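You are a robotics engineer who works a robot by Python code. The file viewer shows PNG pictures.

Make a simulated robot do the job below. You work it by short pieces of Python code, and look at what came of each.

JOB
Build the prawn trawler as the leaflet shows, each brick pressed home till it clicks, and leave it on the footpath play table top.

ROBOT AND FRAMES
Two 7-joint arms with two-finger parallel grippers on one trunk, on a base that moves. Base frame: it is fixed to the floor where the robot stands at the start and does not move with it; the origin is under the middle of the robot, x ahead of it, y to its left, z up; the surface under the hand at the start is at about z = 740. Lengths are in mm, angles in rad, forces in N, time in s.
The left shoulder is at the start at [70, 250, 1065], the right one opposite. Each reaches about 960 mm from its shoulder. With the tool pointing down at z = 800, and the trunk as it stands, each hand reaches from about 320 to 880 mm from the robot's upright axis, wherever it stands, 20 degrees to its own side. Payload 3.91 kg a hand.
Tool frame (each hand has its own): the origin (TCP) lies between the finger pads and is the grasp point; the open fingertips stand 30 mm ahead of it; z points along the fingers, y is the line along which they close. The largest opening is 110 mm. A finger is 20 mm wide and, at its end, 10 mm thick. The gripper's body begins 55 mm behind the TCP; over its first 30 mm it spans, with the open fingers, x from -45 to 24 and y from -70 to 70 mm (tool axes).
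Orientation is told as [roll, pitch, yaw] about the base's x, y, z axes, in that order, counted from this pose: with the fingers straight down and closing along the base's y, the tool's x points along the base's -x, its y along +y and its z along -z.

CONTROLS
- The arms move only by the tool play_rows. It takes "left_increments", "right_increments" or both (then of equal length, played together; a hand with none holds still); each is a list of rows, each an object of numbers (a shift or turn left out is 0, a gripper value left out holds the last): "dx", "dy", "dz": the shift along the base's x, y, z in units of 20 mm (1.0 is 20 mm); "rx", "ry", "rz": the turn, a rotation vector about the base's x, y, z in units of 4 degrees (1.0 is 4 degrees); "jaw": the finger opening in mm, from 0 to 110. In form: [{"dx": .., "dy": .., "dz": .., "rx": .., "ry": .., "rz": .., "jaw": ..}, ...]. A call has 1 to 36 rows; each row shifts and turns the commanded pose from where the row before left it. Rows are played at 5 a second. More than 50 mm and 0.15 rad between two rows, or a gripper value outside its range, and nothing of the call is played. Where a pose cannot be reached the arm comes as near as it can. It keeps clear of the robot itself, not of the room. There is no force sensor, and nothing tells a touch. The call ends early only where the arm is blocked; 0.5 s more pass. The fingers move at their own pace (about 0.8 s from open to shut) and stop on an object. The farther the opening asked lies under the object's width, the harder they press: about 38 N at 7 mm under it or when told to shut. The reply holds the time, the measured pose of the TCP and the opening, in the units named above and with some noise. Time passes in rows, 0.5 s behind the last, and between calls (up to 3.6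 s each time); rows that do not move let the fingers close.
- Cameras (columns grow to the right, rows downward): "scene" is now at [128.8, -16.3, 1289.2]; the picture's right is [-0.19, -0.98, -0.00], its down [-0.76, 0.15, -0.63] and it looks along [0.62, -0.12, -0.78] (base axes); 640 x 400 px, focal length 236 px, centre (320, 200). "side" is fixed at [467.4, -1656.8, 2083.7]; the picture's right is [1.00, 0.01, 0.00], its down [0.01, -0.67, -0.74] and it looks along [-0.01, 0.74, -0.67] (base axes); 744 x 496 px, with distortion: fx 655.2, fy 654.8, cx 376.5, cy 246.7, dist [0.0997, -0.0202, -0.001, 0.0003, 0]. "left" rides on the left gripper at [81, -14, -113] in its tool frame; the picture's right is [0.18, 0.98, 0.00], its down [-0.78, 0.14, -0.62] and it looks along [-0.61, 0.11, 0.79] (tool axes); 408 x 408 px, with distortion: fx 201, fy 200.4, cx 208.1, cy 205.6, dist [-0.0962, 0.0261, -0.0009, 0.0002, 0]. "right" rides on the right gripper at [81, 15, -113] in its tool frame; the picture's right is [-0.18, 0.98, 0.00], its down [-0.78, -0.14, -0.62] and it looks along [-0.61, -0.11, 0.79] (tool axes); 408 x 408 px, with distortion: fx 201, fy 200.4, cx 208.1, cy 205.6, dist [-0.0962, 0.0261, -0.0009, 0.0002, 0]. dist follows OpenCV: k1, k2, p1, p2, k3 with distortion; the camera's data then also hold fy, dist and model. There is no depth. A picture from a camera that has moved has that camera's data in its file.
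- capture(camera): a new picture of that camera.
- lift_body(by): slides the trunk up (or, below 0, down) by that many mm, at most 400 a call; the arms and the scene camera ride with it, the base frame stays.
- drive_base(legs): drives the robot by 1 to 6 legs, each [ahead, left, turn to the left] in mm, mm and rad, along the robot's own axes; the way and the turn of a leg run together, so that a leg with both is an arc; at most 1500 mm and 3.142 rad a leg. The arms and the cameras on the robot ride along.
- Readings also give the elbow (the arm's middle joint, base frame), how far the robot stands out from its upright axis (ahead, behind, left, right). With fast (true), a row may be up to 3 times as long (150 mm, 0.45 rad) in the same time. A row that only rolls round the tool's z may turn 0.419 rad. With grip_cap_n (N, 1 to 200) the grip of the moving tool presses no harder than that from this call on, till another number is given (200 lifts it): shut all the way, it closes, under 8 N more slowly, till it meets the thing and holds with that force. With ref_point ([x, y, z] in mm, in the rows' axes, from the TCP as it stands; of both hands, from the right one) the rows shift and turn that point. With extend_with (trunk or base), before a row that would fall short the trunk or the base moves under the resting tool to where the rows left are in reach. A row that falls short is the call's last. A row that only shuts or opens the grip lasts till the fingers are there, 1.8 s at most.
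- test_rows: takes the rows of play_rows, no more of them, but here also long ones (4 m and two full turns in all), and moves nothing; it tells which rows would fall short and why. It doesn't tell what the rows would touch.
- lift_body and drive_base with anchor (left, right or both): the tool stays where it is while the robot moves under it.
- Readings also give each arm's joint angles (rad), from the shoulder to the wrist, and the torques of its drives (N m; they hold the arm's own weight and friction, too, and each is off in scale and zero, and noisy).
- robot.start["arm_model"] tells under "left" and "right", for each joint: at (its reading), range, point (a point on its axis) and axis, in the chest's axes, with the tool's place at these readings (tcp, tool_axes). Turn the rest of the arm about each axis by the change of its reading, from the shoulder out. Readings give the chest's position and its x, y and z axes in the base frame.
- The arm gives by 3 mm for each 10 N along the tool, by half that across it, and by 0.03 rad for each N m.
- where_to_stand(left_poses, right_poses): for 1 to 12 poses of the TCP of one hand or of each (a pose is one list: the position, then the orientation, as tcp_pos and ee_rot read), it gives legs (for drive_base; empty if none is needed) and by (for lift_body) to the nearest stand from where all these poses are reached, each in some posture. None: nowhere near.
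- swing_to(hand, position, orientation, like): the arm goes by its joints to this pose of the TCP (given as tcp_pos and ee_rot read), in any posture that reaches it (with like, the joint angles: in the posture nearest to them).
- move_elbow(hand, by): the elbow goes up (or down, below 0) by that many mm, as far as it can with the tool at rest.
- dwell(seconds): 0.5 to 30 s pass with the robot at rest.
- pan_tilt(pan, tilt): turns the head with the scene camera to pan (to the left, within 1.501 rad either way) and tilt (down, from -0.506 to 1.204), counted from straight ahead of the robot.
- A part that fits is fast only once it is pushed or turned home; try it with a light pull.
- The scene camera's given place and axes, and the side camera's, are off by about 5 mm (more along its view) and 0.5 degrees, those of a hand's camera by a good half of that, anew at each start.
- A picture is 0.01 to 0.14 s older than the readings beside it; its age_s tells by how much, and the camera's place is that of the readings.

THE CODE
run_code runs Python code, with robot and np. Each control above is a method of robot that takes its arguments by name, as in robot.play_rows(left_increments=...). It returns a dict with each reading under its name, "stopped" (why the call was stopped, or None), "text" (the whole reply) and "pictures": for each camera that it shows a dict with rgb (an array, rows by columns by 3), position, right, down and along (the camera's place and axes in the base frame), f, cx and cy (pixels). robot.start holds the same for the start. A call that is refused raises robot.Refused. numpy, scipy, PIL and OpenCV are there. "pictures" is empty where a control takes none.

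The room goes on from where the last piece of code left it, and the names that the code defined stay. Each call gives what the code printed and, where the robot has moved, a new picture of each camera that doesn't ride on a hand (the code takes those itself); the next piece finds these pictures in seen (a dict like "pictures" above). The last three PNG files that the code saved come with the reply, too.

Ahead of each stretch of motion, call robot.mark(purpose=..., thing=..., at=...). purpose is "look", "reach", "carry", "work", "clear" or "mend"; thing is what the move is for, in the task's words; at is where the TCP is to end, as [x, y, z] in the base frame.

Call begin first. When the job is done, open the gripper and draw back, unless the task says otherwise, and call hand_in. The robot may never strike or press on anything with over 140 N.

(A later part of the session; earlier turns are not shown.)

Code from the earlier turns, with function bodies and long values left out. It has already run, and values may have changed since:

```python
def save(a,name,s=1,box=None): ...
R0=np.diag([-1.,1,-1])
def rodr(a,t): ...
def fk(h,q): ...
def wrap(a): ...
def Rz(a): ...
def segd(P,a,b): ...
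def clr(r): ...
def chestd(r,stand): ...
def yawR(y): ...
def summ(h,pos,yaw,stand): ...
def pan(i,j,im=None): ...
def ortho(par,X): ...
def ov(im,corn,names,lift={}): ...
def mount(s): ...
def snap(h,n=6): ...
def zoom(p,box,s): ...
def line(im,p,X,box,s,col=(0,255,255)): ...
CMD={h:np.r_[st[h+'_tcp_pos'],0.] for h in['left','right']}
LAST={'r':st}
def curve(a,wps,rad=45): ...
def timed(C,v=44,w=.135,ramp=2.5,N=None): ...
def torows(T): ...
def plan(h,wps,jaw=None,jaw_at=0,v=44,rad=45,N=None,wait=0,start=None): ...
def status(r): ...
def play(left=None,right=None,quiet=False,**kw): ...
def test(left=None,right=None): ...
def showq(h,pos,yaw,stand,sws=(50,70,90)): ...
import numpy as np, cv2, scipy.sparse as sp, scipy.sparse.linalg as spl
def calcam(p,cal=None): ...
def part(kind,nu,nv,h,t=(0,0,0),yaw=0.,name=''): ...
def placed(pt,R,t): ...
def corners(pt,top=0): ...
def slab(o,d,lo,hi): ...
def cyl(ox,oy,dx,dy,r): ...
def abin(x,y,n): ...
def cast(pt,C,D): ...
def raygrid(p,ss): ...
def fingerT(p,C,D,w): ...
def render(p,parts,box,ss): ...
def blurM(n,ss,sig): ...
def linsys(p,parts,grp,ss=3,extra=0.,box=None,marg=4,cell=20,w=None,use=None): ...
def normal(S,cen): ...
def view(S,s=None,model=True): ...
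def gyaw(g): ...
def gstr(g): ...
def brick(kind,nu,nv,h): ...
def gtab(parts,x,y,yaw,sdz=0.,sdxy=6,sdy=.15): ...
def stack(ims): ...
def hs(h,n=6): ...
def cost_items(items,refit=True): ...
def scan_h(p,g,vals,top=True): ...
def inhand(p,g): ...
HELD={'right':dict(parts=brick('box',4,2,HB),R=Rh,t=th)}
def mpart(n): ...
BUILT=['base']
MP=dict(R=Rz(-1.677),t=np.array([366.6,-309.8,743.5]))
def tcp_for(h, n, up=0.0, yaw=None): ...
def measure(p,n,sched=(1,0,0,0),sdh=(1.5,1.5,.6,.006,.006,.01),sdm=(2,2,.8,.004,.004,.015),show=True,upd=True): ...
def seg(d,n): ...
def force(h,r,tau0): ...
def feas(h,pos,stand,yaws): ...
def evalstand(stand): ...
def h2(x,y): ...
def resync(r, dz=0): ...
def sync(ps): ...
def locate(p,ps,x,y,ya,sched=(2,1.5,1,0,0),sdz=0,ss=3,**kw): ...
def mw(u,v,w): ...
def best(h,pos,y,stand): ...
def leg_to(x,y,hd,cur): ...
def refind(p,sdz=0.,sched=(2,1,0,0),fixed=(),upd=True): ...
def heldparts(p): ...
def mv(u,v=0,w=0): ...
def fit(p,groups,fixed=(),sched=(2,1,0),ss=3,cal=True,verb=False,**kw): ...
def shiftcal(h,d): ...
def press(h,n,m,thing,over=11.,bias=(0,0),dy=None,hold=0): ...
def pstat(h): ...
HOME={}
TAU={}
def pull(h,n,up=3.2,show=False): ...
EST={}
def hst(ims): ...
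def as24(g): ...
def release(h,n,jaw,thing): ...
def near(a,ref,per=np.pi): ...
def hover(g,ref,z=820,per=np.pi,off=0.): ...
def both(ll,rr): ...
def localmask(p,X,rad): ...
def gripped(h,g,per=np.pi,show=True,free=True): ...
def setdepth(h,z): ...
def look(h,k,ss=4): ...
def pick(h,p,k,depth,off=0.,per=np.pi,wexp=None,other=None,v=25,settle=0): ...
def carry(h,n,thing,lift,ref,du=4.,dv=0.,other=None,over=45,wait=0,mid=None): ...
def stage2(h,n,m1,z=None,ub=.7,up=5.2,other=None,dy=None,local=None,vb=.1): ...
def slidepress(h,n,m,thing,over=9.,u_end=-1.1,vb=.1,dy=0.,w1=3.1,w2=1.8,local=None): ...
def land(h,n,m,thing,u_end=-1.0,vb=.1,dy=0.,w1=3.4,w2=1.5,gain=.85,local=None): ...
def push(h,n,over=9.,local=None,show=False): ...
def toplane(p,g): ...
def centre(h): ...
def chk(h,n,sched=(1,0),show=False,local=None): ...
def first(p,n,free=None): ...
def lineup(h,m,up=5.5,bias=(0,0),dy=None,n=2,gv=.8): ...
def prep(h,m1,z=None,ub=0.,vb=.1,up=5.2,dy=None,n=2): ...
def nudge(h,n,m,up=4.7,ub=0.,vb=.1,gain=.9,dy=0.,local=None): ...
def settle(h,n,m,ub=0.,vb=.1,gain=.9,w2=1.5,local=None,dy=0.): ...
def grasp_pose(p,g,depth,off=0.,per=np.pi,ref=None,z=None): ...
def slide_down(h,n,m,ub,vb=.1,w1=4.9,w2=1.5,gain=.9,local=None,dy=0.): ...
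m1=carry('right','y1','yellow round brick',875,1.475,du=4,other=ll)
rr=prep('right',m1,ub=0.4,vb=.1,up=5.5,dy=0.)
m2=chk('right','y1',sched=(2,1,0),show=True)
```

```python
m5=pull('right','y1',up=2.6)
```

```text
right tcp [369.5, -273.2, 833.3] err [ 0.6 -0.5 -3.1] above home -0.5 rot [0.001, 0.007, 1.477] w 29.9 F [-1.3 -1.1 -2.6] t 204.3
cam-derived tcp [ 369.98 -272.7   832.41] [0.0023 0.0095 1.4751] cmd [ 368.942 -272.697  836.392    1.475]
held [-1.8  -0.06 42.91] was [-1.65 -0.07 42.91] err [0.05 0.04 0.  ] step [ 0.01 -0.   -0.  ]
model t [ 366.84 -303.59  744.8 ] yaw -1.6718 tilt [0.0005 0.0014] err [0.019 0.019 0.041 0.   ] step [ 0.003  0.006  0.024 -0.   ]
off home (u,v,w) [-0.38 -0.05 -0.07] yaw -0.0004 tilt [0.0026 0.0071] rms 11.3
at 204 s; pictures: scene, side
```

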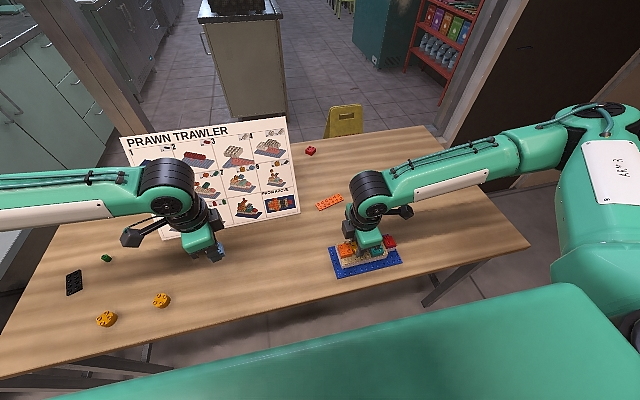

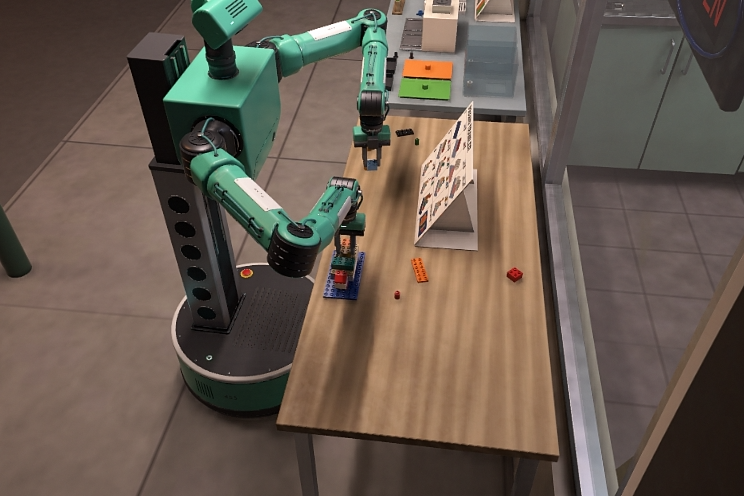

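```python
release('right','y1',56,'yellow round brick')
c=CMD['right'];rr=plan('right',[np.r_[c[:2],885,c[3]],(570,-460,880,0.7)],jaw=110,jaw_at=5,rad=32)
m1=carry('left','lb','light blue 2x2 brick',900,-1.672,du=0.,other=rr,wait=3)
```

```text
hover [ 365.25230095 -318.98666652  858.69630731   -1.68245598]
every row is in reach 16 10
left tcp [366.4, -319.3, 858.3] err [ 1.1 -0.3 -0.4] rot [0.001, -0.002, -1.681] w 30.3 q [ 1.48 -0.21 -1.74  1.55  1.48 -1.41  0.25] elb [ 474.   33. 1108.]
right tcp [570.6, -458.9, 879.6] err [ 0.6  1.1 -0.4] rot [0.003, 0.008, 0.697] w 110.0 q [ 1.61  0.87 -1.84  1.6   1.59 -1.35 -0.13] elb [ 255. -635. 1156.]
t 210.2 chest [2.9, -48.0, 1149.7] base [-0.1, -46.2, -0.15] stopped None
cam-derived tcp [ 366.39 -318.51  859.06] [-7.0000e-04 -9.0000e-04 -1.6816e+00] cmd [ 365.252 -318.987  858.696   -1.682]
held [-5.20e-01  3.00e-02  4.09e+01] was [-5.30e-01  3.00e-02  4.09e+01] err [0.   0.05 0.  ] step [-0.    0.01 -0.  ]
model t [ 365.55 -303.19  744.55] yaw -1.6730 tilt [ 0. -0.] err [0.023 0.013 0.061 0.   ] step [-0.003 -0.001  0.008  0.   ]
off home (u,v,w) [-0.29  2.39  9.62] yaw 0.0020 tilt [-0.0022  0.0009] rms 13.2
depths: kin 41.30 pick 39.46 hover 40.90
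at 210 s; pictures: scene, side, m.png
```

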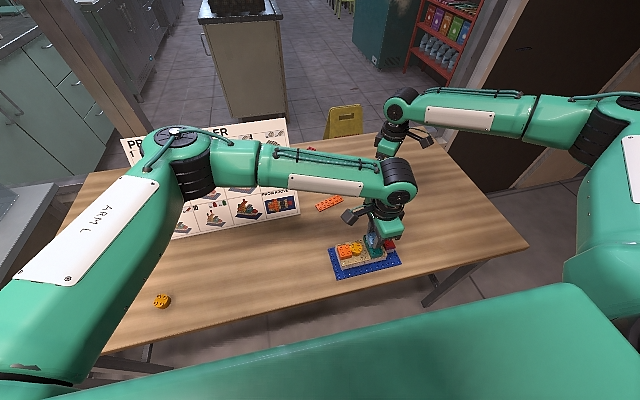

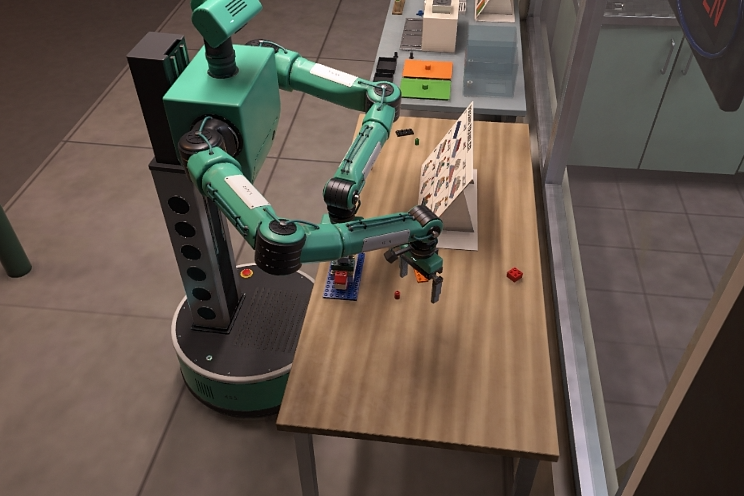

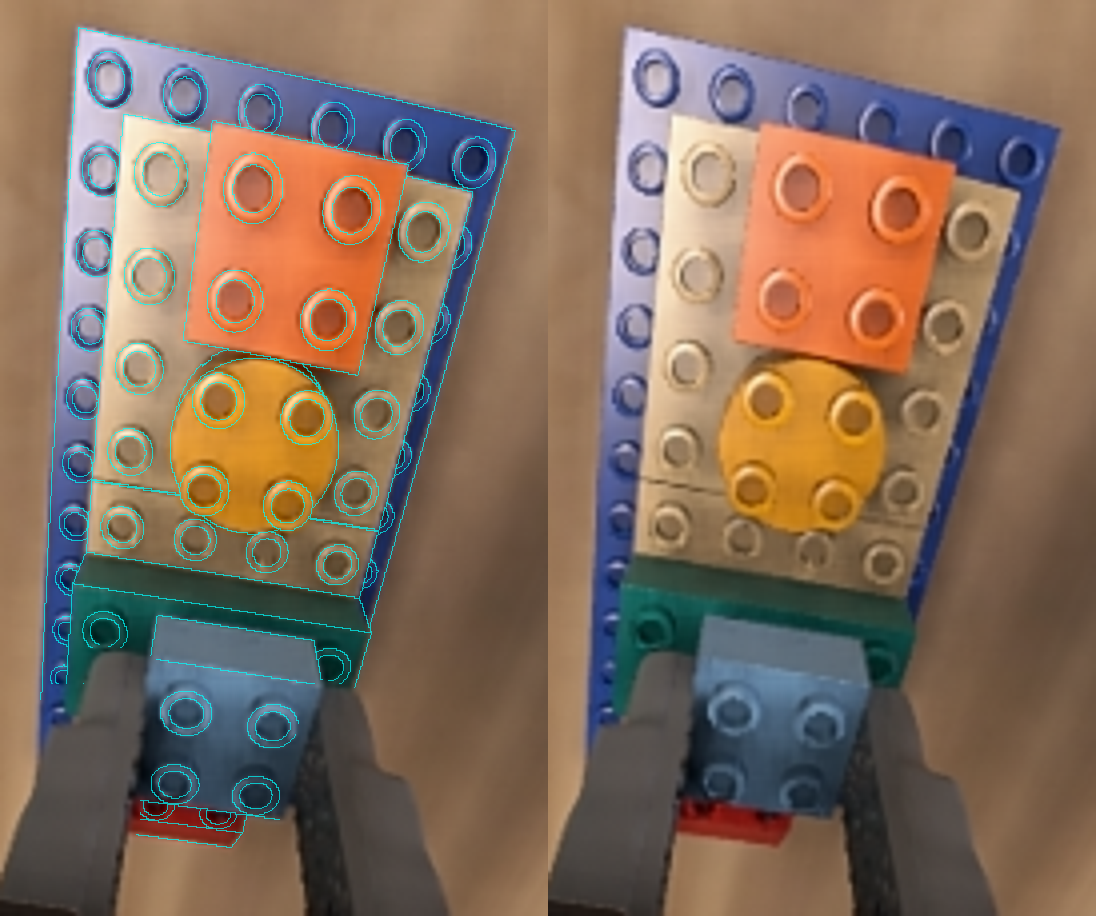

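```python
MP['t'][:2]=m1['gm']['t'][:2];MP['R']=Rz(gyaw(m1['gm']))
ll=prep('left',m1,ub=0.,vb=.1,up=5.5,dy=-0.003);centre('left')
play(left=ll,quiet=True);TAU['left']=np.array(LAST['r']['left_joint torques'])
m2=chk('left','lb',sched=(2,1,0))
```

```text
cam-derived tcp [ 364.67 -318.77  853.61] [ 1.0000e-04 -1.3000e-03 -1.6818e+00] cmd [ 363.397 -319.088  854.579   -1.679]
held [-6.20e-01  4.00e-02  4.09e+01] was [-5.20e-01  3.00e-02  4.09e+01] err [0.   0.05 0.  ] step [-0.    0.01 -0.  ]
model t [ 365.31 -303.47  744.17] yaw -1.6738 tilt [ 0. -0.] err [0.023 0.013 0.058 0.   ] step [-0.003 -0.004 -0.003  0.   ]
off home (u,v,w) [-0.05  0.98  4.54] yaw 0.0027 tilt [-0.0027  0.    ] rms 12.9
at 211 s; pictures: scene, side
```

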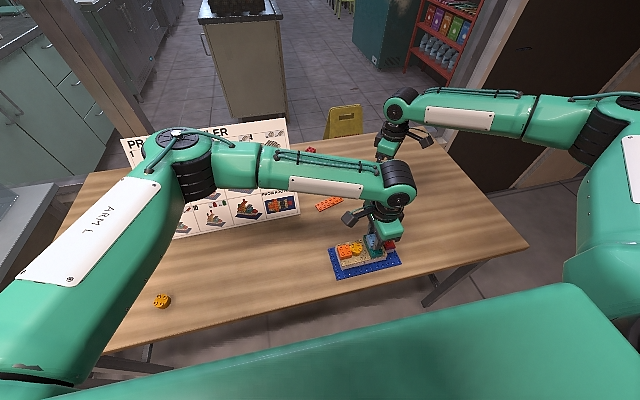

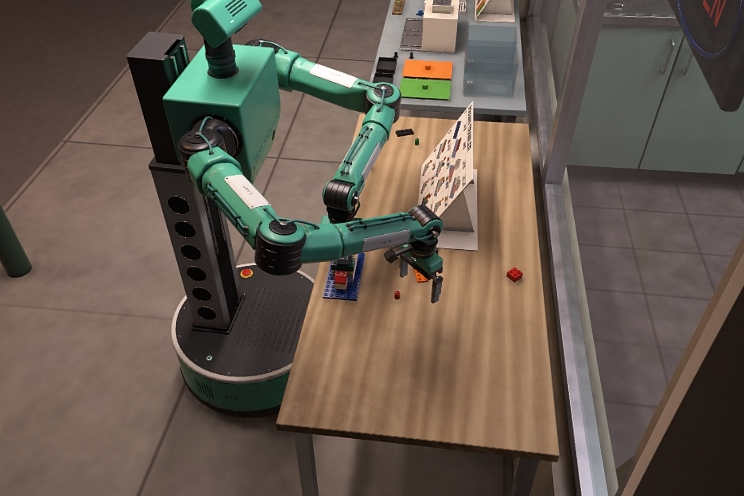

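```python
m3=slide_down('left','lb',m2,ub=0.0,vb=.05,w1=4.7,gain=1.)
```

```text
left tcp [365.7, -318.5, 852.7] err [3.2 0.5 1.2] above home 2.7 rot [0.001, -0.002, -1.681] w 30.3 F [ 0.6 -0.5  2.5] t 211.9
cam-derived tcp [ 364.14 -318.2   852.48] [ 1.0000e-03 -3.3000e-03 -1.6818e+00] cmd [ 362.467 -319.039  851.537   -1.679]
held [-6.40e-01  4.00e-02  4.09e+01] was [-5.20e-01  3.00e-02  4.09e+01] err [0.   0.05 0.  ] step [ 0.    0.02 -0.  ]
model t [ 365.95 -303.06  744.28] yaw -1.6732 tilt [0. 0.] err [0.022 0.012 0.055 0.   ] step [-0.014 -0.001  0.016 -0.   ]
off home (u,v,w) [ 0.02 -0.17  3.31] yaw 0.0021 tilt [-0.0046 -0.0008] rms 13.0
at 212 s; pictures: scene, side
```

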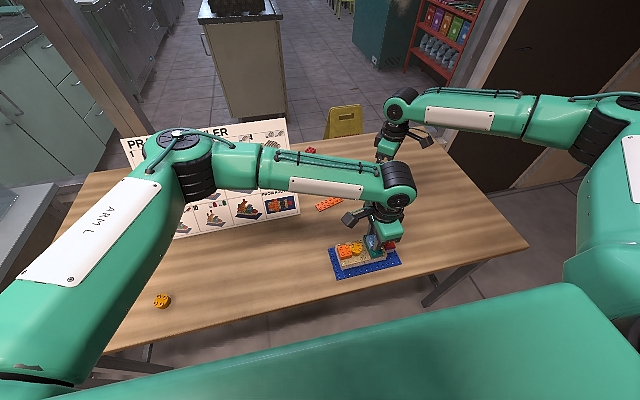

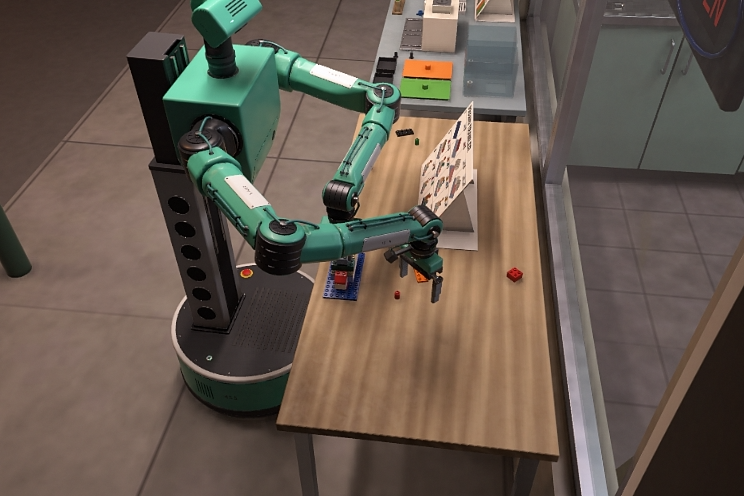

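```python
robot.mark(purpose='work',thing='light blue 2x2 brick',at=[float(x) for x in np.r_[CMD['left'][:2],HOME['left']]])
m4=push('left','lb',over=8,show=True)
if m4['rel'][2]<0.6: m5=pull('left','lb',up=2.0)
```

```text
left tcp [365.6, -318.2, 852.5] err [ 3.1  0.8 10.5] above home 2.5 rot [0.004, -0.011, -1.68] w 30.3 F [-0.6  2.8 28.4] t 212.7
cam-derived tcp [ 364.27 -318.45  854.07] [ 0.0033 -0.0088 -1.6813] cmd [ 362.467 -319.039  842.037   -1.679]
held [-6.40e-01  4.00e-02  4.09e+01] was [-5.20e-01  3.00e-02  4.09e+01] err [0.   0.05 0.  ] step [ 0.    0.02 -0.  ]
model t [ 366.1  -303.44  746.21] yaw -1.6728 tilt [ 0. -0.] err [0.022 0.012 0.055 0.   ] step [-0.012 -0.004  0.009 -0.   ]
off home (u,v,w) [ 0.12 -0.12  2.97] yaw 0.0022 tilt [-0.0102 -0.003 ] rms 12.8
at 213 s; pictures: scene, side, m.png
```

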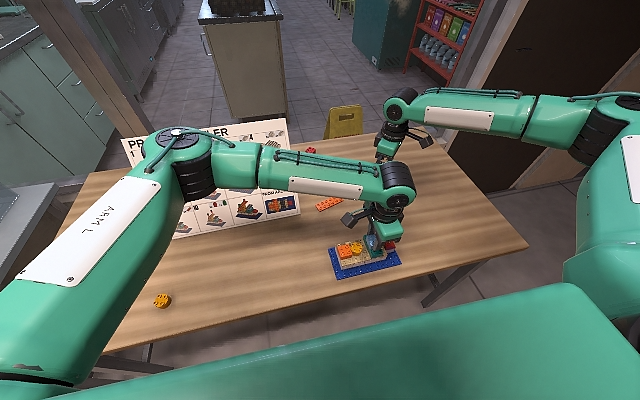

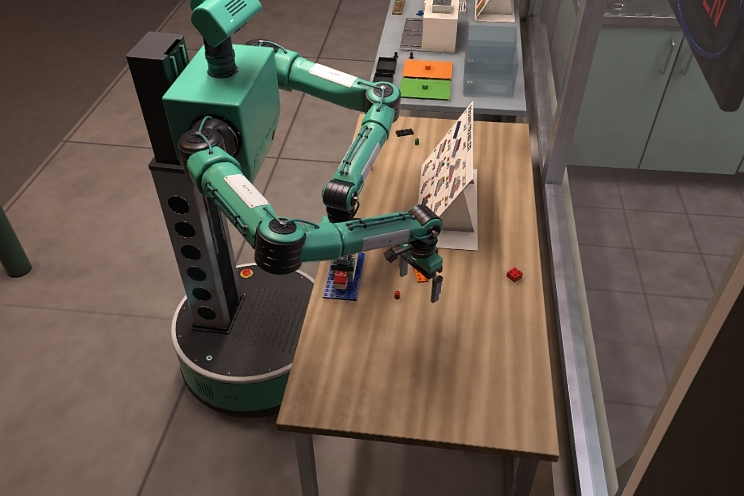

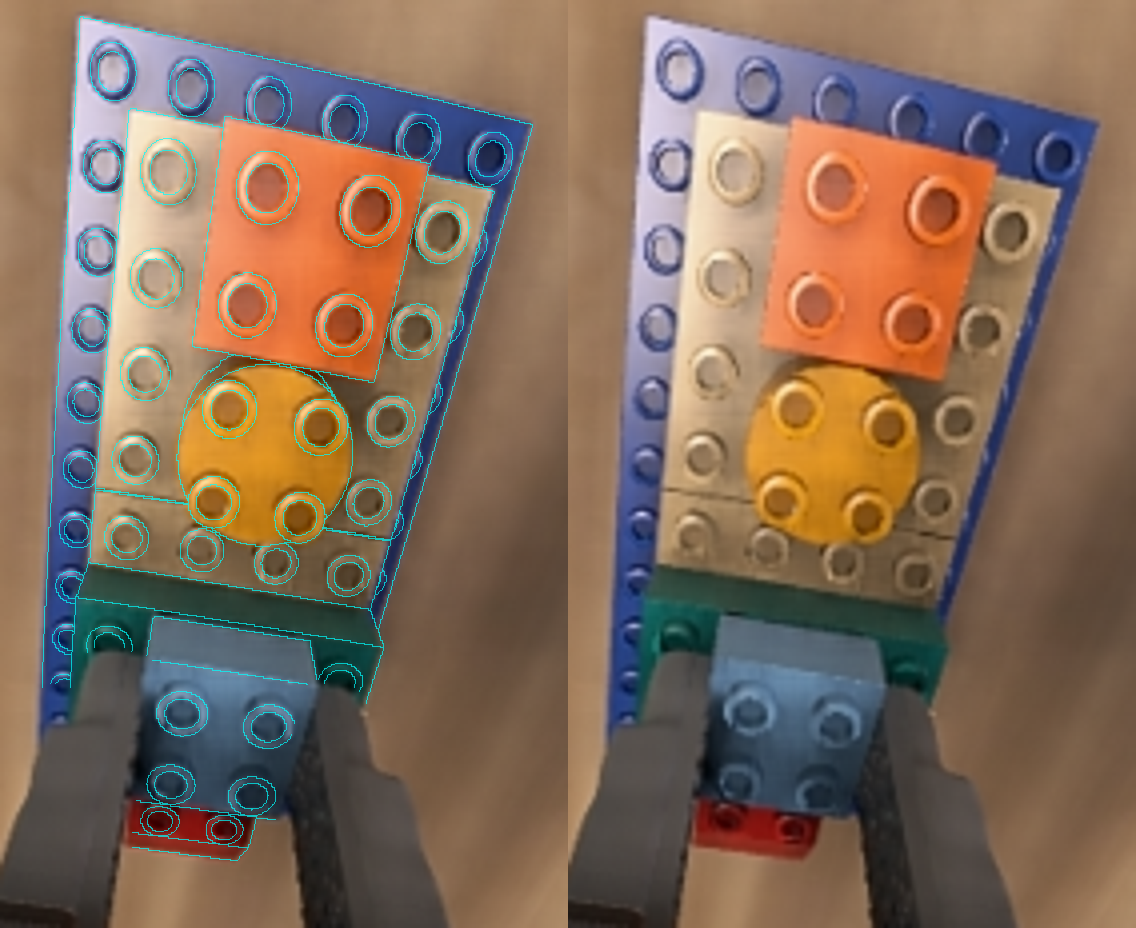

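```python
H=HELD['left'];t0=H['t'].copy()
for z in(40.9,40.1):
    H['t']=t0.copy();setdepth('left',z);centre('left')
    for nm,p in(('m2',m2['p']),('m3',m3['p']),('m4',m4['p'])):
        for loc,st in((None,0.006),(70,0.002)):
            q=p if loc is None else localmask(p,mw(*(mpart('lb')['t']+[-10,0,0])),loc)
            gh=dict(parts=H['parts'],R=p['R']@H['R'],t=p['tcp']+p['R']@H['t'],sd=[.3,1,0,0,0,.01])
            gm=dict(parts=[mpart(k) for k in BUILT],R=MP['R'],t=MP['t']+[0,0,1],sd=[3,3,3,st,st,.015])
            (gh,gm),S=fit(q,[gh,gm],sched=(2,1,0),ss=4)
            rel=gm['R'].T@(gh['t']-gm['t'])-mpart('lb')['t'];Rr=gm['R'].T@gh['R']
            print(z,nm,loc,rel.round(2),'tilt',Rr[:2,2].round(4),'held',inhand(p,gh)[1].round(2),'rms %.1f'%S['rms'])
H['t']=t0.copy()
save(view(S),'a.png')
```

```text
40.9 m2 None [-0.1   1.13  4.7 ] tilt [-0.0039 -0.0024] held [-0.6   0.27 40.9 ] rms 12.8
40.9 m2 70 [-0.19  1.25  4.76] tilt [-0.0012 -0.0015] held [-0.59  0.28 40.9 ] rms 12.2
40.9 m3 None [0.   0.   3.34] tilt [-0.0042 -0.0029] held [-0.61  0.28 40.9 ] rms 12.9
40.9 m3 70 [-0.09  0.11  3.45] tilt [-0.0022 -0.0025] held [-0.61  0.3  40.9 ] rms 12.2
40.9 m4 None [0.03 0.03 3.22] tilt [-0.0127 -0.0055] held [-0.61  0.28 40.9 ] rms 12.7
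40.9 m4 70 [-0.07  0.18  3.36] tilt [-0.0092 -0.0048] held [-0.61  0.34 40.9 ] rms 12.2
40.1 m2 None [-0.53  1.04  5.49] tilt [-0.0039 -0.0024] held [-0.17  0.18 40.1 ] rms 12.8
40.1 m2 70 [-0.62  1.18  5.56] tilt [-0.0012 -0.0015] held [-0.16  0.21 40.1 ] rms 12.2
40.1 m3 None [-0.44 -0.05  4.13] tilt [-0.0042 -0.0029] held [-0.17  0.23 40.1 ] rms 12.9
40.1 m3 70 [-0.53  0.06  4.24] tilt [-0.0022 -0.0025] held [-0.17  0.24 40.1 ] rms 12.3
40.1 m4 None [-0.41 -0.04  4.  ] tilt [-0.0127 -0.0055] held [-0.17  0.22 40.1 ] rms 12.7
40.1 m4 70 [-0.52  0.08  4.16] tilt [-0.0093 -0.0048] held [-0.17  0.24 40.1 ] rms 12.2
at 213 s; pictures: a.png
```

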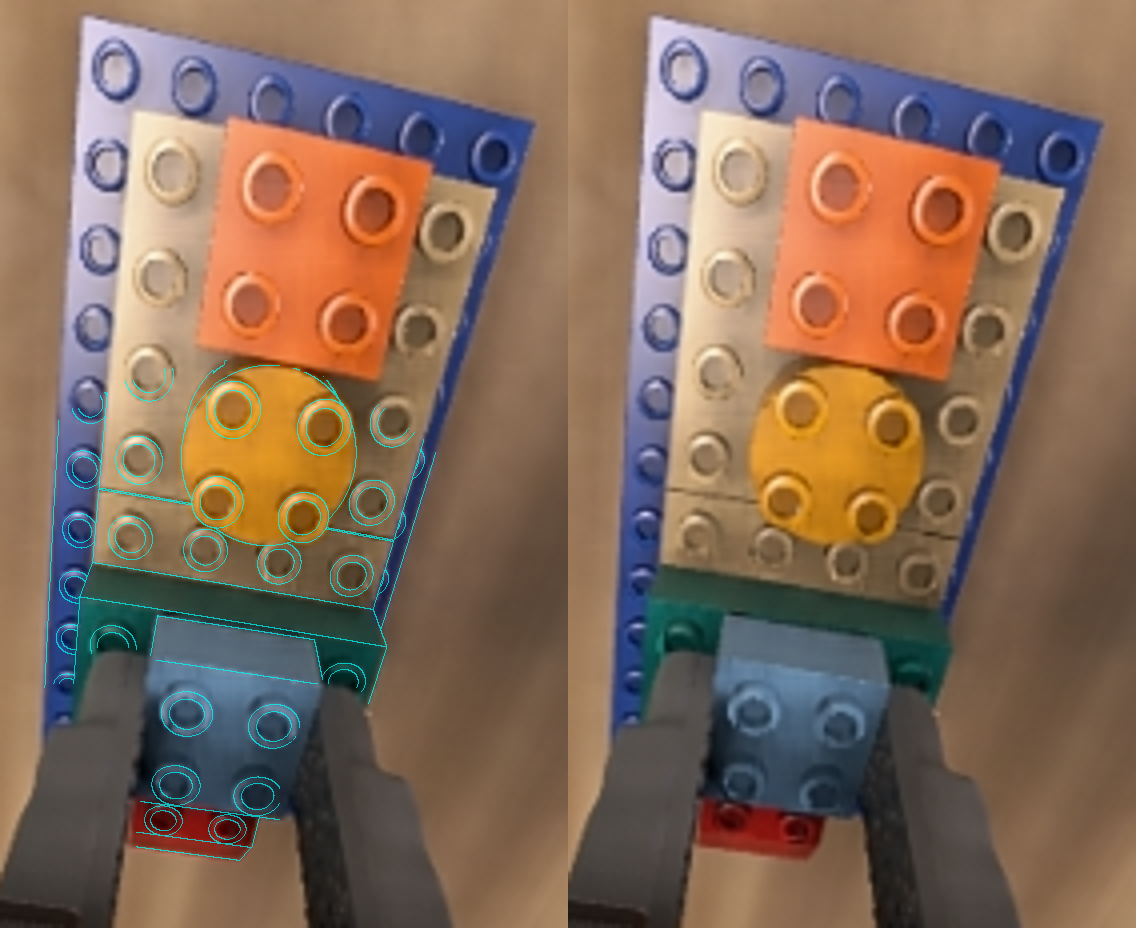

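```python
setdepth('left',40.1);centre('left');HOME['left']-=0.8
robot.mark(purpose='mend',thing='light blue 2x2 brick',at=[float(x) for x in np.r_[CMD['left'][:2],HOME['left']]])
play(left=seg(mv(0.7,0.15,HOME['left']+3.9-CMD['left'][2]),3),quiet=True);pstat('left')
m3=chk('left','lb',sched=(2,1,0))
```

```text
left tcp [362.9, -320.5, 855.2] err [ 0.4 -0.7  2.1] above home 6.0 rot [0.003, -0.002, -1.68] w 30.3 F [0.7 0.5 0.8] t 213.7
cam-derived tcp [ 363.32 -319.19  855.4 ] [-3.0000e-04 -2.5000e-03 -1.6816e+00] cmd [ 362.544 -319.75   853.137   -1.679]
held [-1.50e-01  4.00e-02  4.01e+01] was [-3.00e-02  3.00e-02  4.01e+01] err [0.   0.05 0.  ] step [ 0.    0.01 -0.  ]
model t [ 365.29 -302.97  745.75] yaw -1.6735 tilt [ 0. -0.] err [0.022 0.012 0.056 0.   ] step [-0.009  0.002  0.012 -0.   ]
off home (u,v,w) [ 0.59 -0.27  5.55] yaw 0.0026 tilt [-0.0038  0.0005] rms 12.7
at 214 s; pictures: scene, side
```

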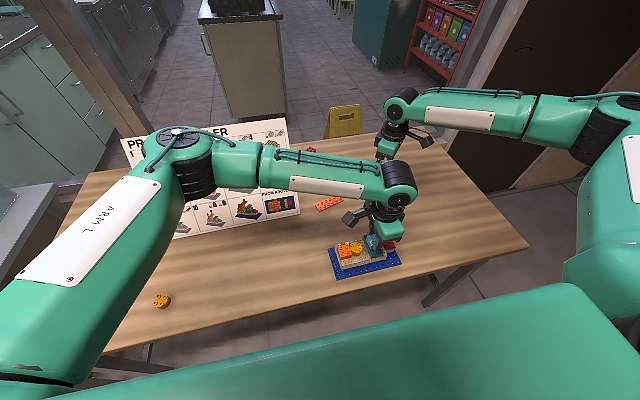

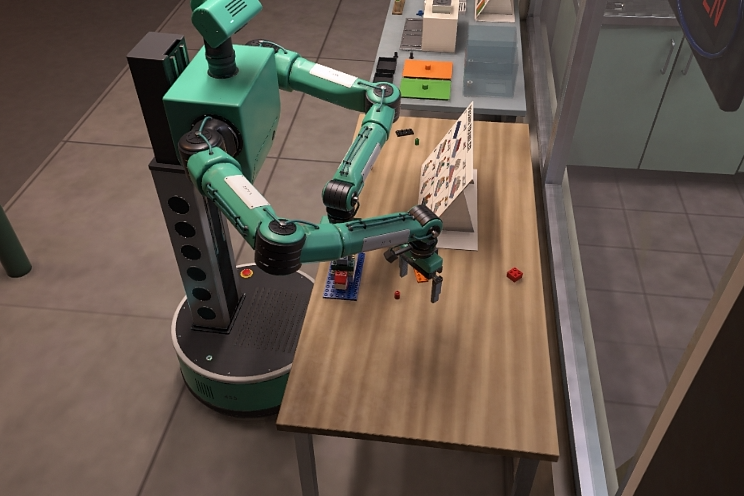

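```python
m3=slide_down('left','lb',m3,ub=0.15,vb=.0,w1=4.7,w2=1.8,gain=1.)
```

```text
left tcp [364.2, -320.1, 852.5] err [ 1.3 -0.8  3.1] above home 4.9 rot [0.003, -0.003, -1.679] w 30.3 F [-0.1  0.   3.9] t 214.8
cam-derived tcp [ 362.69 -319.46  852.88] [ 5.0000e-04 -2.1000e-03 -1.6807e+00] cmd [ 362.854 -319.338  849.387   -1.679]
held [-0.18  0.05 40.1 ] was [-3.00e-02  3.00e-02  4.01e+01] err [0.   0.05 0.  ] step [ 0.    0.02 -0.  ]
model t [ 364.31 -303.34  745.73] yaw -1.6750 tilt [ 0. -0.] err [0.022 0.012 0.055 0.   ] step [-0.007 -0.003  0.009  0.   ]
off home (u,v,w) [0.46 0.13 3.05] yaw 0.0049 tilt [-0.0035 -0.0003] rms 13.4
at 215 s; pictures: scene, side
```

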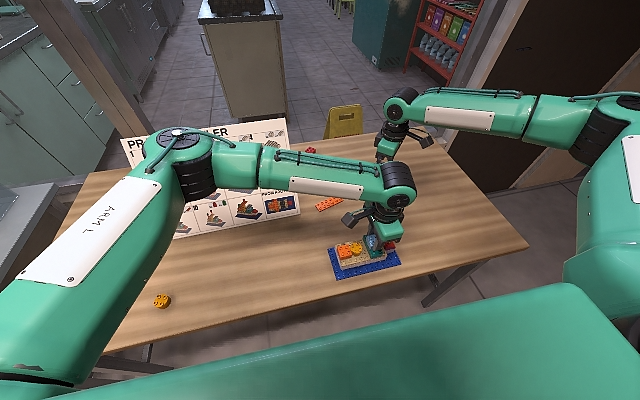

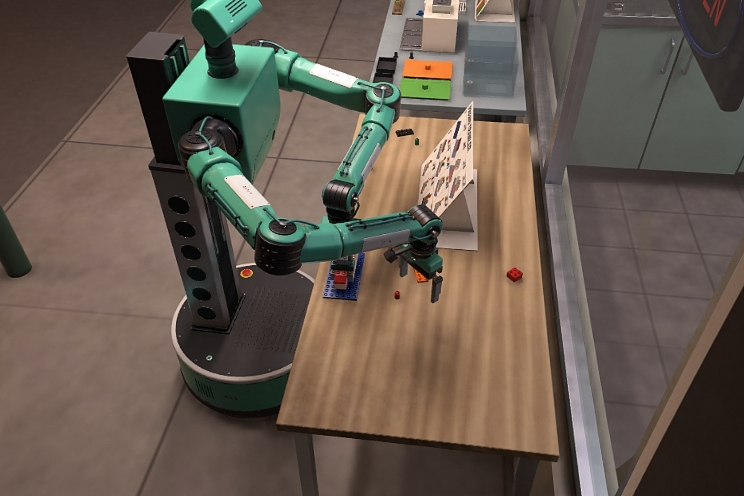

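```python
robot.mark(purpose='work',thing='light blue 2x2 brick',at=[float(x) for x in np.r_[CMD['left'][:2],HOME['left']]])
m4=push('left','lb',over=6.5,show=True)
if m4['rel'][2]<0.6: m5=pull('left','lb',up=2.6)
```

```text
left tcp [364.0, -318.8, 848.0] err [1.1 0.5 6.9] above home 0.4 rot [0.005, -0.003, -1.679] w 30.3 F [ 3.6 -0.  17.1] t 215.6
cam-derived tcp [ 363.35 -319.76  848.58] [ 0.0045 -0.0026 -1.6806] cmd [ 362.854 -319.338  841.087   -1.679]
held [-1.20e-01  4.00e-02  4.01e+01] was [-3.00e-02  3.00e-02  4.01e+01] err [0.   0.05 0.  ] step [0.   0.01 0.  ]
model t [ 365.2  -303.7   744.59] yaw -1.6758 tilt [ 0. -0.] err [0.021 0.012 0.051 0.   ] step [0.    0.    0.002 0.   ]
off home (u,v,w) [ 0.39  0.06 -0.11] yaw 0.0059 tilt [-0.004  -0.0044] rms 12.9
left tcp [364.7, -319.2, 850.3] err [1.8 0.1 0.1] above home 2.7 rot [0.001, -0.002, -1.68] w 30.3 F [-0.2 -0.4 -1.6] t 216.5
cam-derived tcp [ 363.6  -318.49  851.83] [ 1.500e-03 -1.400e-03 -1.682e+00] cmd [ 362.854 -319.338  850.187   -1.679]
held [-0.12  0.19 40.1 ] was [-3.00e-02  3.00e-02  4.01e+01] err [0.06 0.05 0.  ] step [-0.01  0.01  0.  ]
model t [ 365.16 -302.25  747.71] yaw -1.6769 tilt [ 0.0034 -0.0022] err [0.029 0.02  0.058 0.   ] step [-0.003 -0.002  0.012 -0.   ]
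off home (u,v,w) [0.38 0.19 0.05] yaw 0.0097 tilt [-0.0046 -0.005 ] rms 12.3
at 217 s; pictures: scene, side, m.png
```

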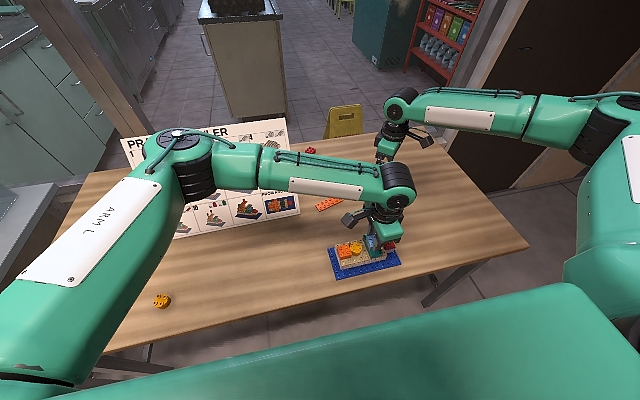

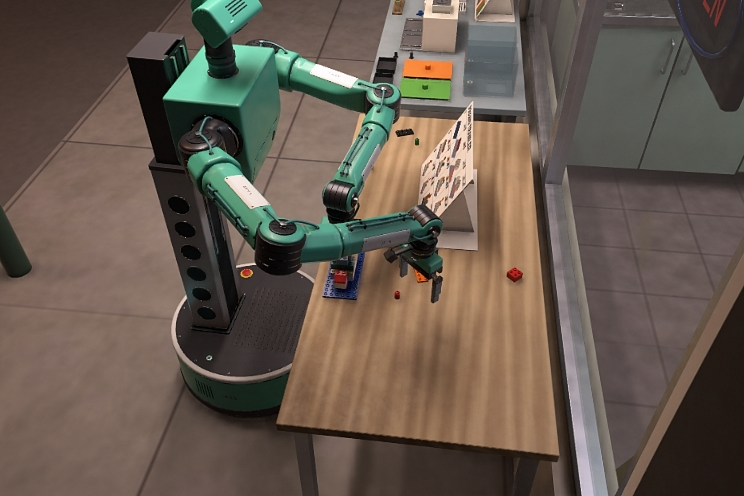

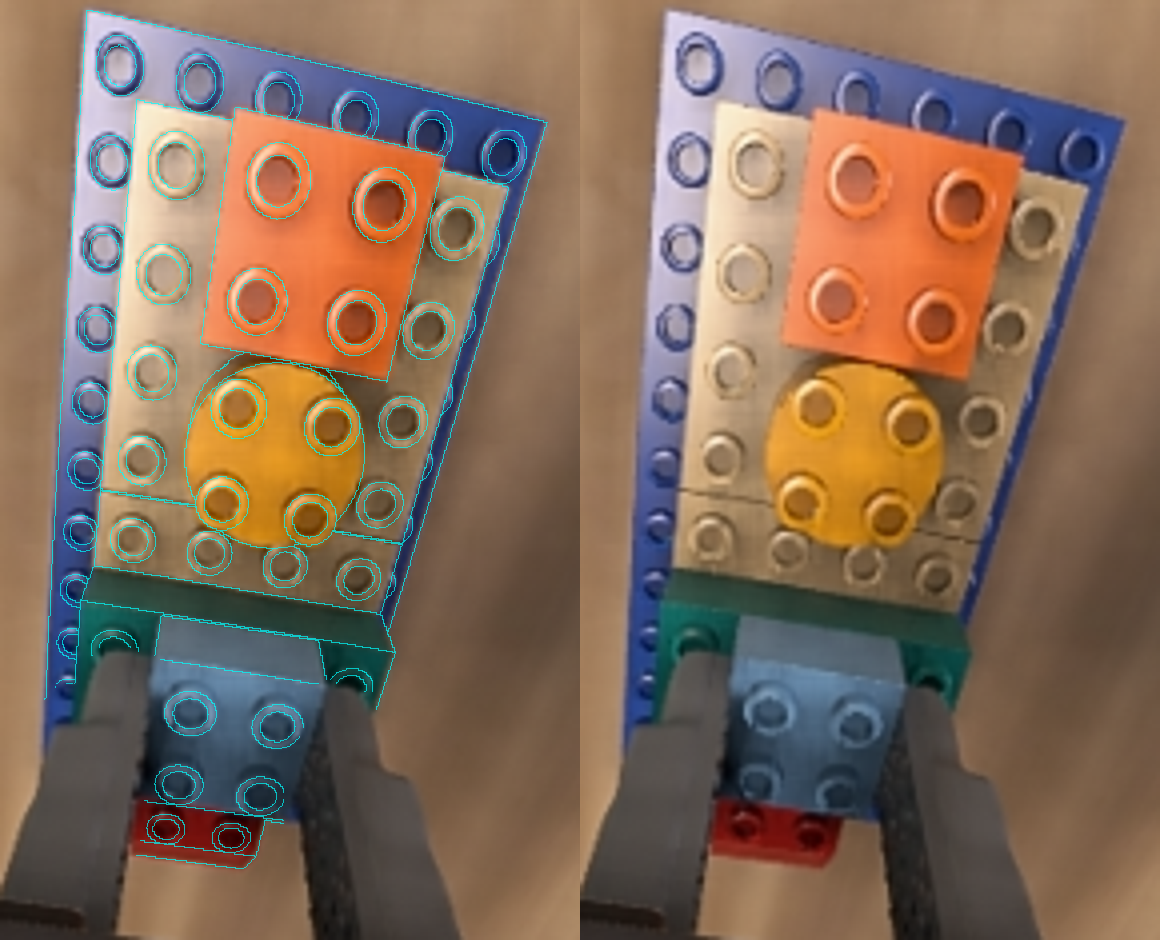

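```python
release('left','lb',56,'light blue 2x2 brick')
c=CMD['left'];T=hover(EST['yA'],-1.9,z=820,per=np.pi/2,off=1.0);print(T)
robot.mark(purpose='reach',thing='second yellow round brick',at=[float(T[0]),float(T[1]),774.])
ll=plan('left',[np.r_[c[:2],895,c[3]],np.r_[T[:2]+[-4,-40],870,T[3]],T],rad=40)
both(ll,None)
p=look('left','yA');EST['yA']=toplane(p,EST['yA']);print(EST['yA']['t'])
for i in range(5):
    q=robot.capture(camera='left');print(q['pictures']['left']['position'],q['pictures']['left']['along'],q.get('left_tcp_pos'))
```

```text
[421.35960794 229.76888345 820.          -2.03701406]
every row is in reach 17 0
left tcp [423.0, 229.5, 820.6] err [ 1.6 -0.3  0.6] rot [-0.004, 0.002, -2.038] w 56.6 q [ 1.54  1.31 -2.    2.32  1.24 -1.25 -0.82] elb [ 283.  549. 1136.]
right tcp [569.4, -457.9, 879.5] err [-0.6  2.1 -0.5] rot [0.004, 0.009, 0.695] w 110.0 q [ 1.62  0.87 -1.83  1.6   1.6  -1.35 -0.13] elb [ 257. -636. 1152.]
t 222.0 chest [3.4, -45.5, 1147.0] base [-0.1, -46.2, -0.15] stopped None
cam-derived tcp [423.2  229.77 820.59] [-3.7000e-03  7.0000e-04 -2.0399e+00] cmd [421.36  229.769 820.     -2.037]
t [424.41 229.09 736.88] yaw -0.4664 tilt [ 0. -0.] err [0.13  0.315 0.705 0.006] step [0.006 0.007 0.016 0.   ] rms 11.9
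[424.53285569 229.50764403 737.79633569]
[447.  308.1 933.4] [-0.1777 -0.5884 -0.7888] None
[447.  308.1 933.4] [-0.1777 -0.5884 -0.7888] None
[447.  308.1 933.4] [-0.1777 -0.5884 -0.7888] None
[447.  308.1 933.4] [-0.1777 -0.5884 -0.7888] None
[447.  308.1 933.4] [-0.1777 -0.5884 -0.7888] None
at 222 s; pictures: scene, side, b.png
```

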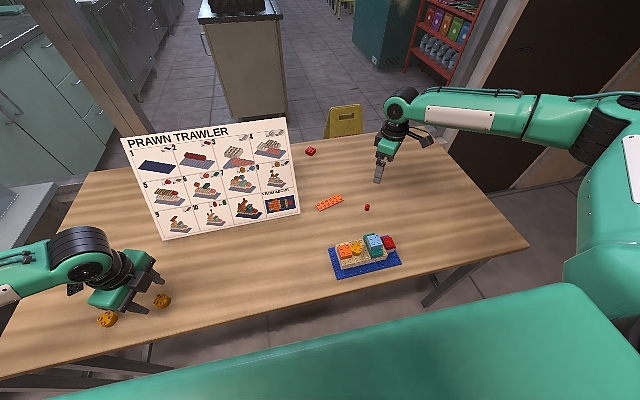

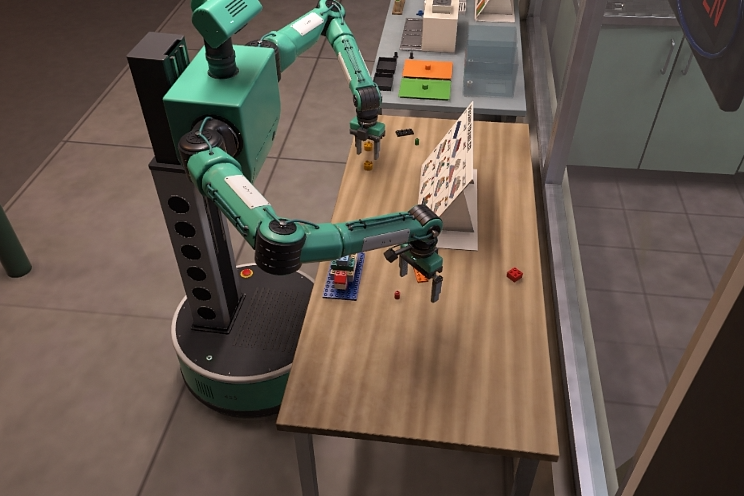

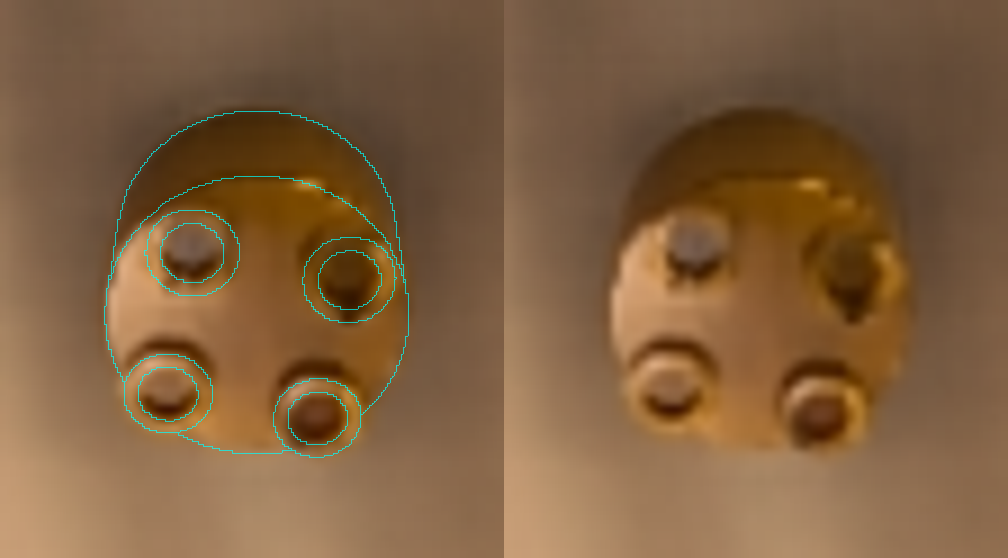

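```python
pg=pick('left',p,'yA',37.,off=1.0,per=np.pi/2,wexp=30.2,settle=1)
```

```text
[423.98097064 228.47827219 774.8         -2.03723946]
left tcp [424.4, 228.5, 776.1] err [0.4 0.  1.3] above home 1.3 rot [-0.002, 0.0, -2.038] w 29.8 F [ 2.8 -3.1 -4.6] t 224.1
cam-derived tcp [425.06 229.15 774.57] [-1.3000e-03  2.0000e-04 -2.0419e+00] cmd [423.981 228.478 774.8    -2.037]
in hand [-0.07  0.42 39.12] kinematic depth 37.53 yaw 1.5846 t [425.36 228.92 735.44] yaw -0.4572 tilt [-0. -0.] err [0.127 0.315 0.475 0.007] step [-0.006 -0.011 -0.002 -0.   ] rms 10.6
at 224 s; pictures: scene, side, g.png
```

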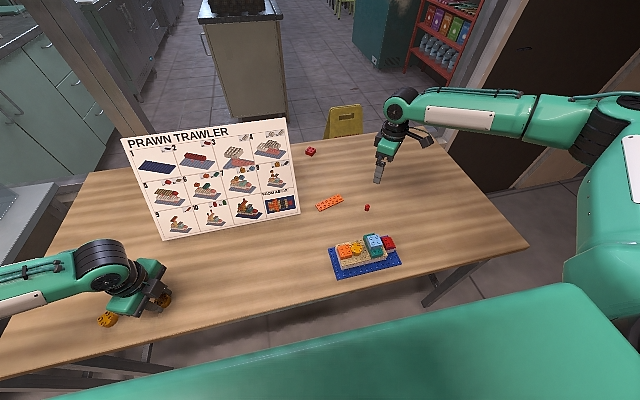

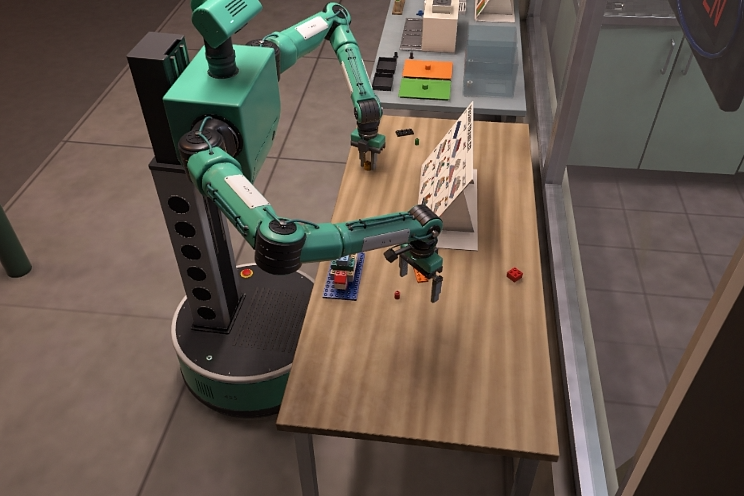

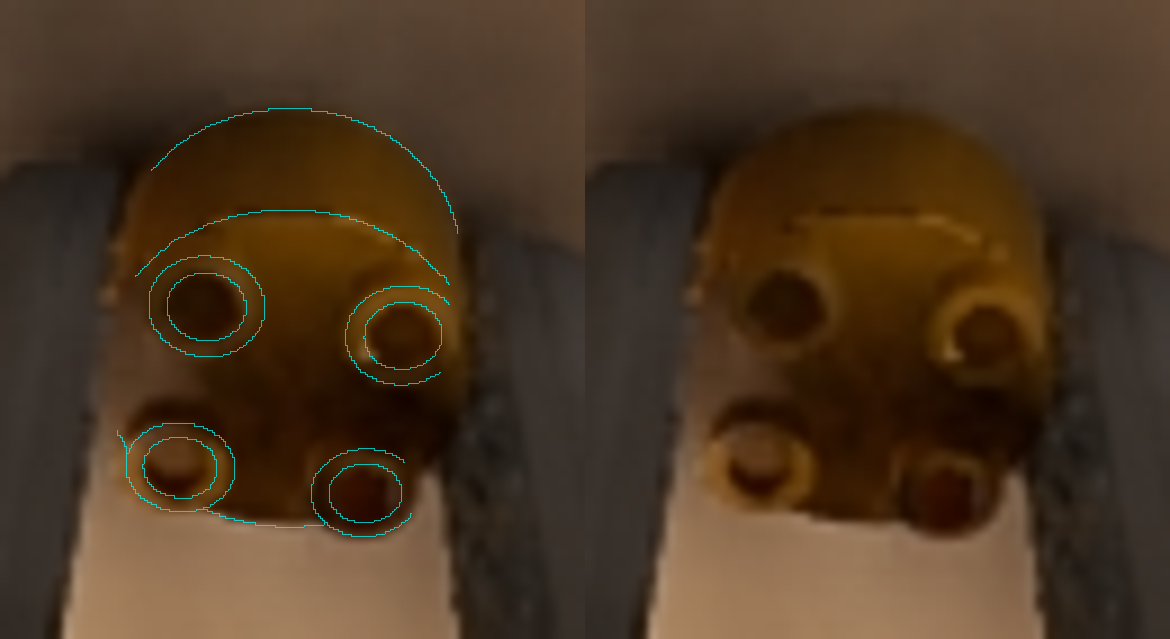

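```python
H=HELD['left'];setdepth('left',37.0);centre('left');H['R']=H['R']@Rz(-0.005)
print(H['t'],np.arctan2(*(R0@H['R'])[1::-1,0]))
m1=carry('left','y2','second yellow round brick',860,-1.675,du=0.,dv=-1.0)
```

```text
[1.26642404e+00 3.00000000e-02 3.70000000e+01] 1.5796478563240934
hover [ 367.37910712 -271.57419616  854.8          -1.68574852]
every row is in reach 17 0
left tcp [368.3, -270.7, 855.3] err [0.9 0.9 0.5] rot [0.001, 0.004, -1.687] w 29.8 q [ 1.5  -0.1  -1.77  1.7   1.47 -1.39  0.28] elb [ 491.   76. 1117.]
right tcp [569.6, -458.4, 879.9] err [-0.4  1.6 -0.1] rot [0.004, 0.007, 0.695] w 110.0 q [ 1.62  0.87 -1.84  1.6   1.6  -1.35 -0.13] elb [ 255. -637. 1155.]
t 228.6 chest [2.9, -47.7, 1148.5] base [-0.1, -46.2, -0.15] stopped None
cam-derived tcp [ 368.13 -269.62  854.12] [ 3.000e-04  4.800e-03 -1.687e+00] cmd [ 367.379 -271.574  854.8     -1.686]
held [-3.71  0.61 36.98] was [1.27e+00 3.00e-02 3.70e+01] err [0.  0.1 0. ] step [-0.    0.03  0.  ]
model t [ 364.98 -302.96  743.82] yaw -1.6748 tilt [0. 0.] err [0.044 0.031 0.081 0.001] step [-0.002 -0.    -0.002 -0.   ]
off home (u,v,w) [2.05 0.26 9.31] yaw -0.0034 tilt [ 0.0046 -0.0017] rms 12.3
depths: kin 37.53 pick 39.12 hover 36.98
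at 229 s; pictures: scene, side, m.png
```

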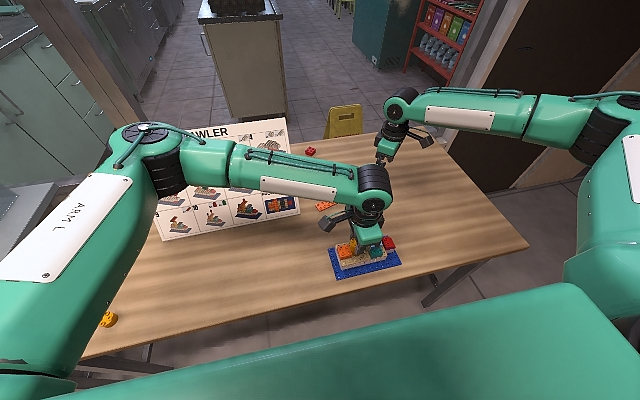

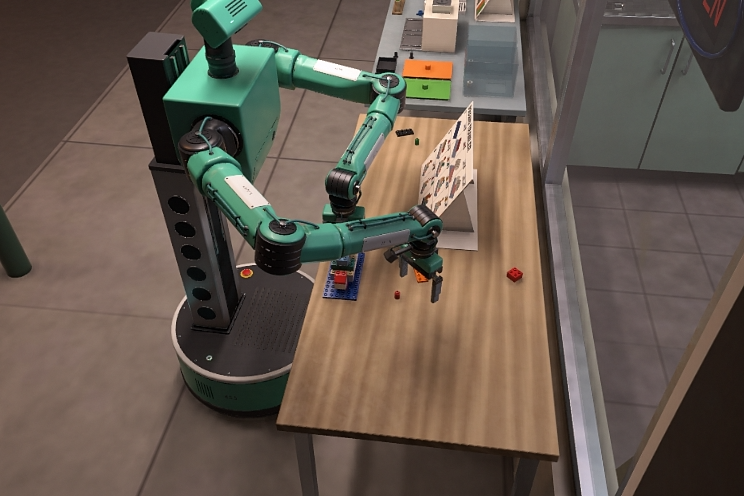

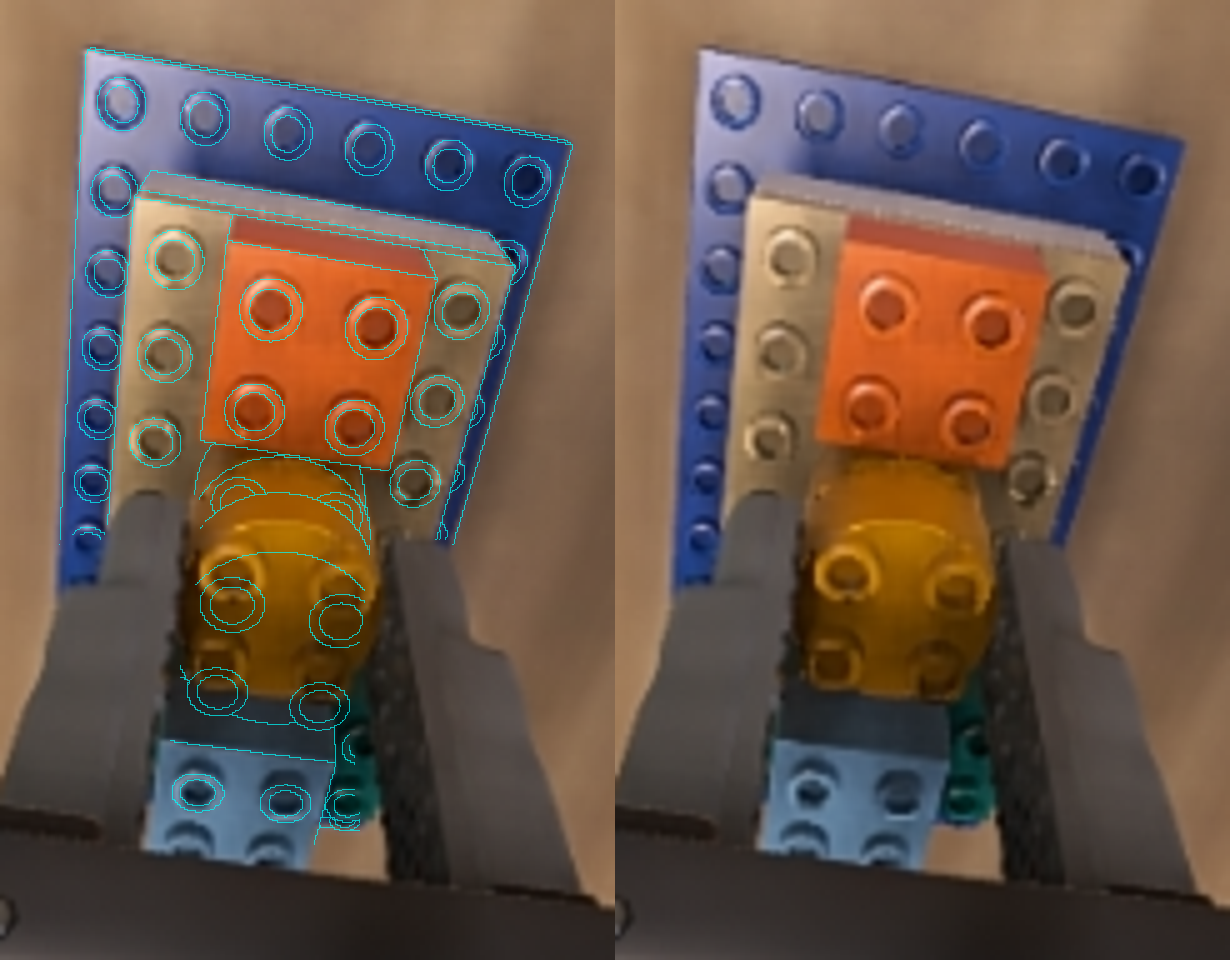

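```python
MP['t'][:2]=m1['gm']['t'][:2];MP['R']=Rz(gyaw(m1['gm']))
p=m1['p'];m1=measure(p,'y2',sched=(1,0),sdh=(0,.5,0,0,0,.005),sdm=(3,3,1.5,0,0,.015),upd=False);m1['p']=p
```

```text
held [ 1.16  0.04 37.  ] was [1.27e+00 3.00e-02 3.70e+01] err [0.   0.06 0.  ] step [ 0.   -0.02  0.  ]
model t [ 364.98 -302.96  743.8 ] yaw -1.6748 tilt [0. 0.] err [0.043 0.03  0.079 0.001] step [0.003 0.002 0.005 0.   ]
off home (u,v,w) [-2.83 -0.25  9.32] yaw -0.0021 tilt [ 0.0046 -0.0017] rms 11.8
at 229 s; pictures: m.png
```

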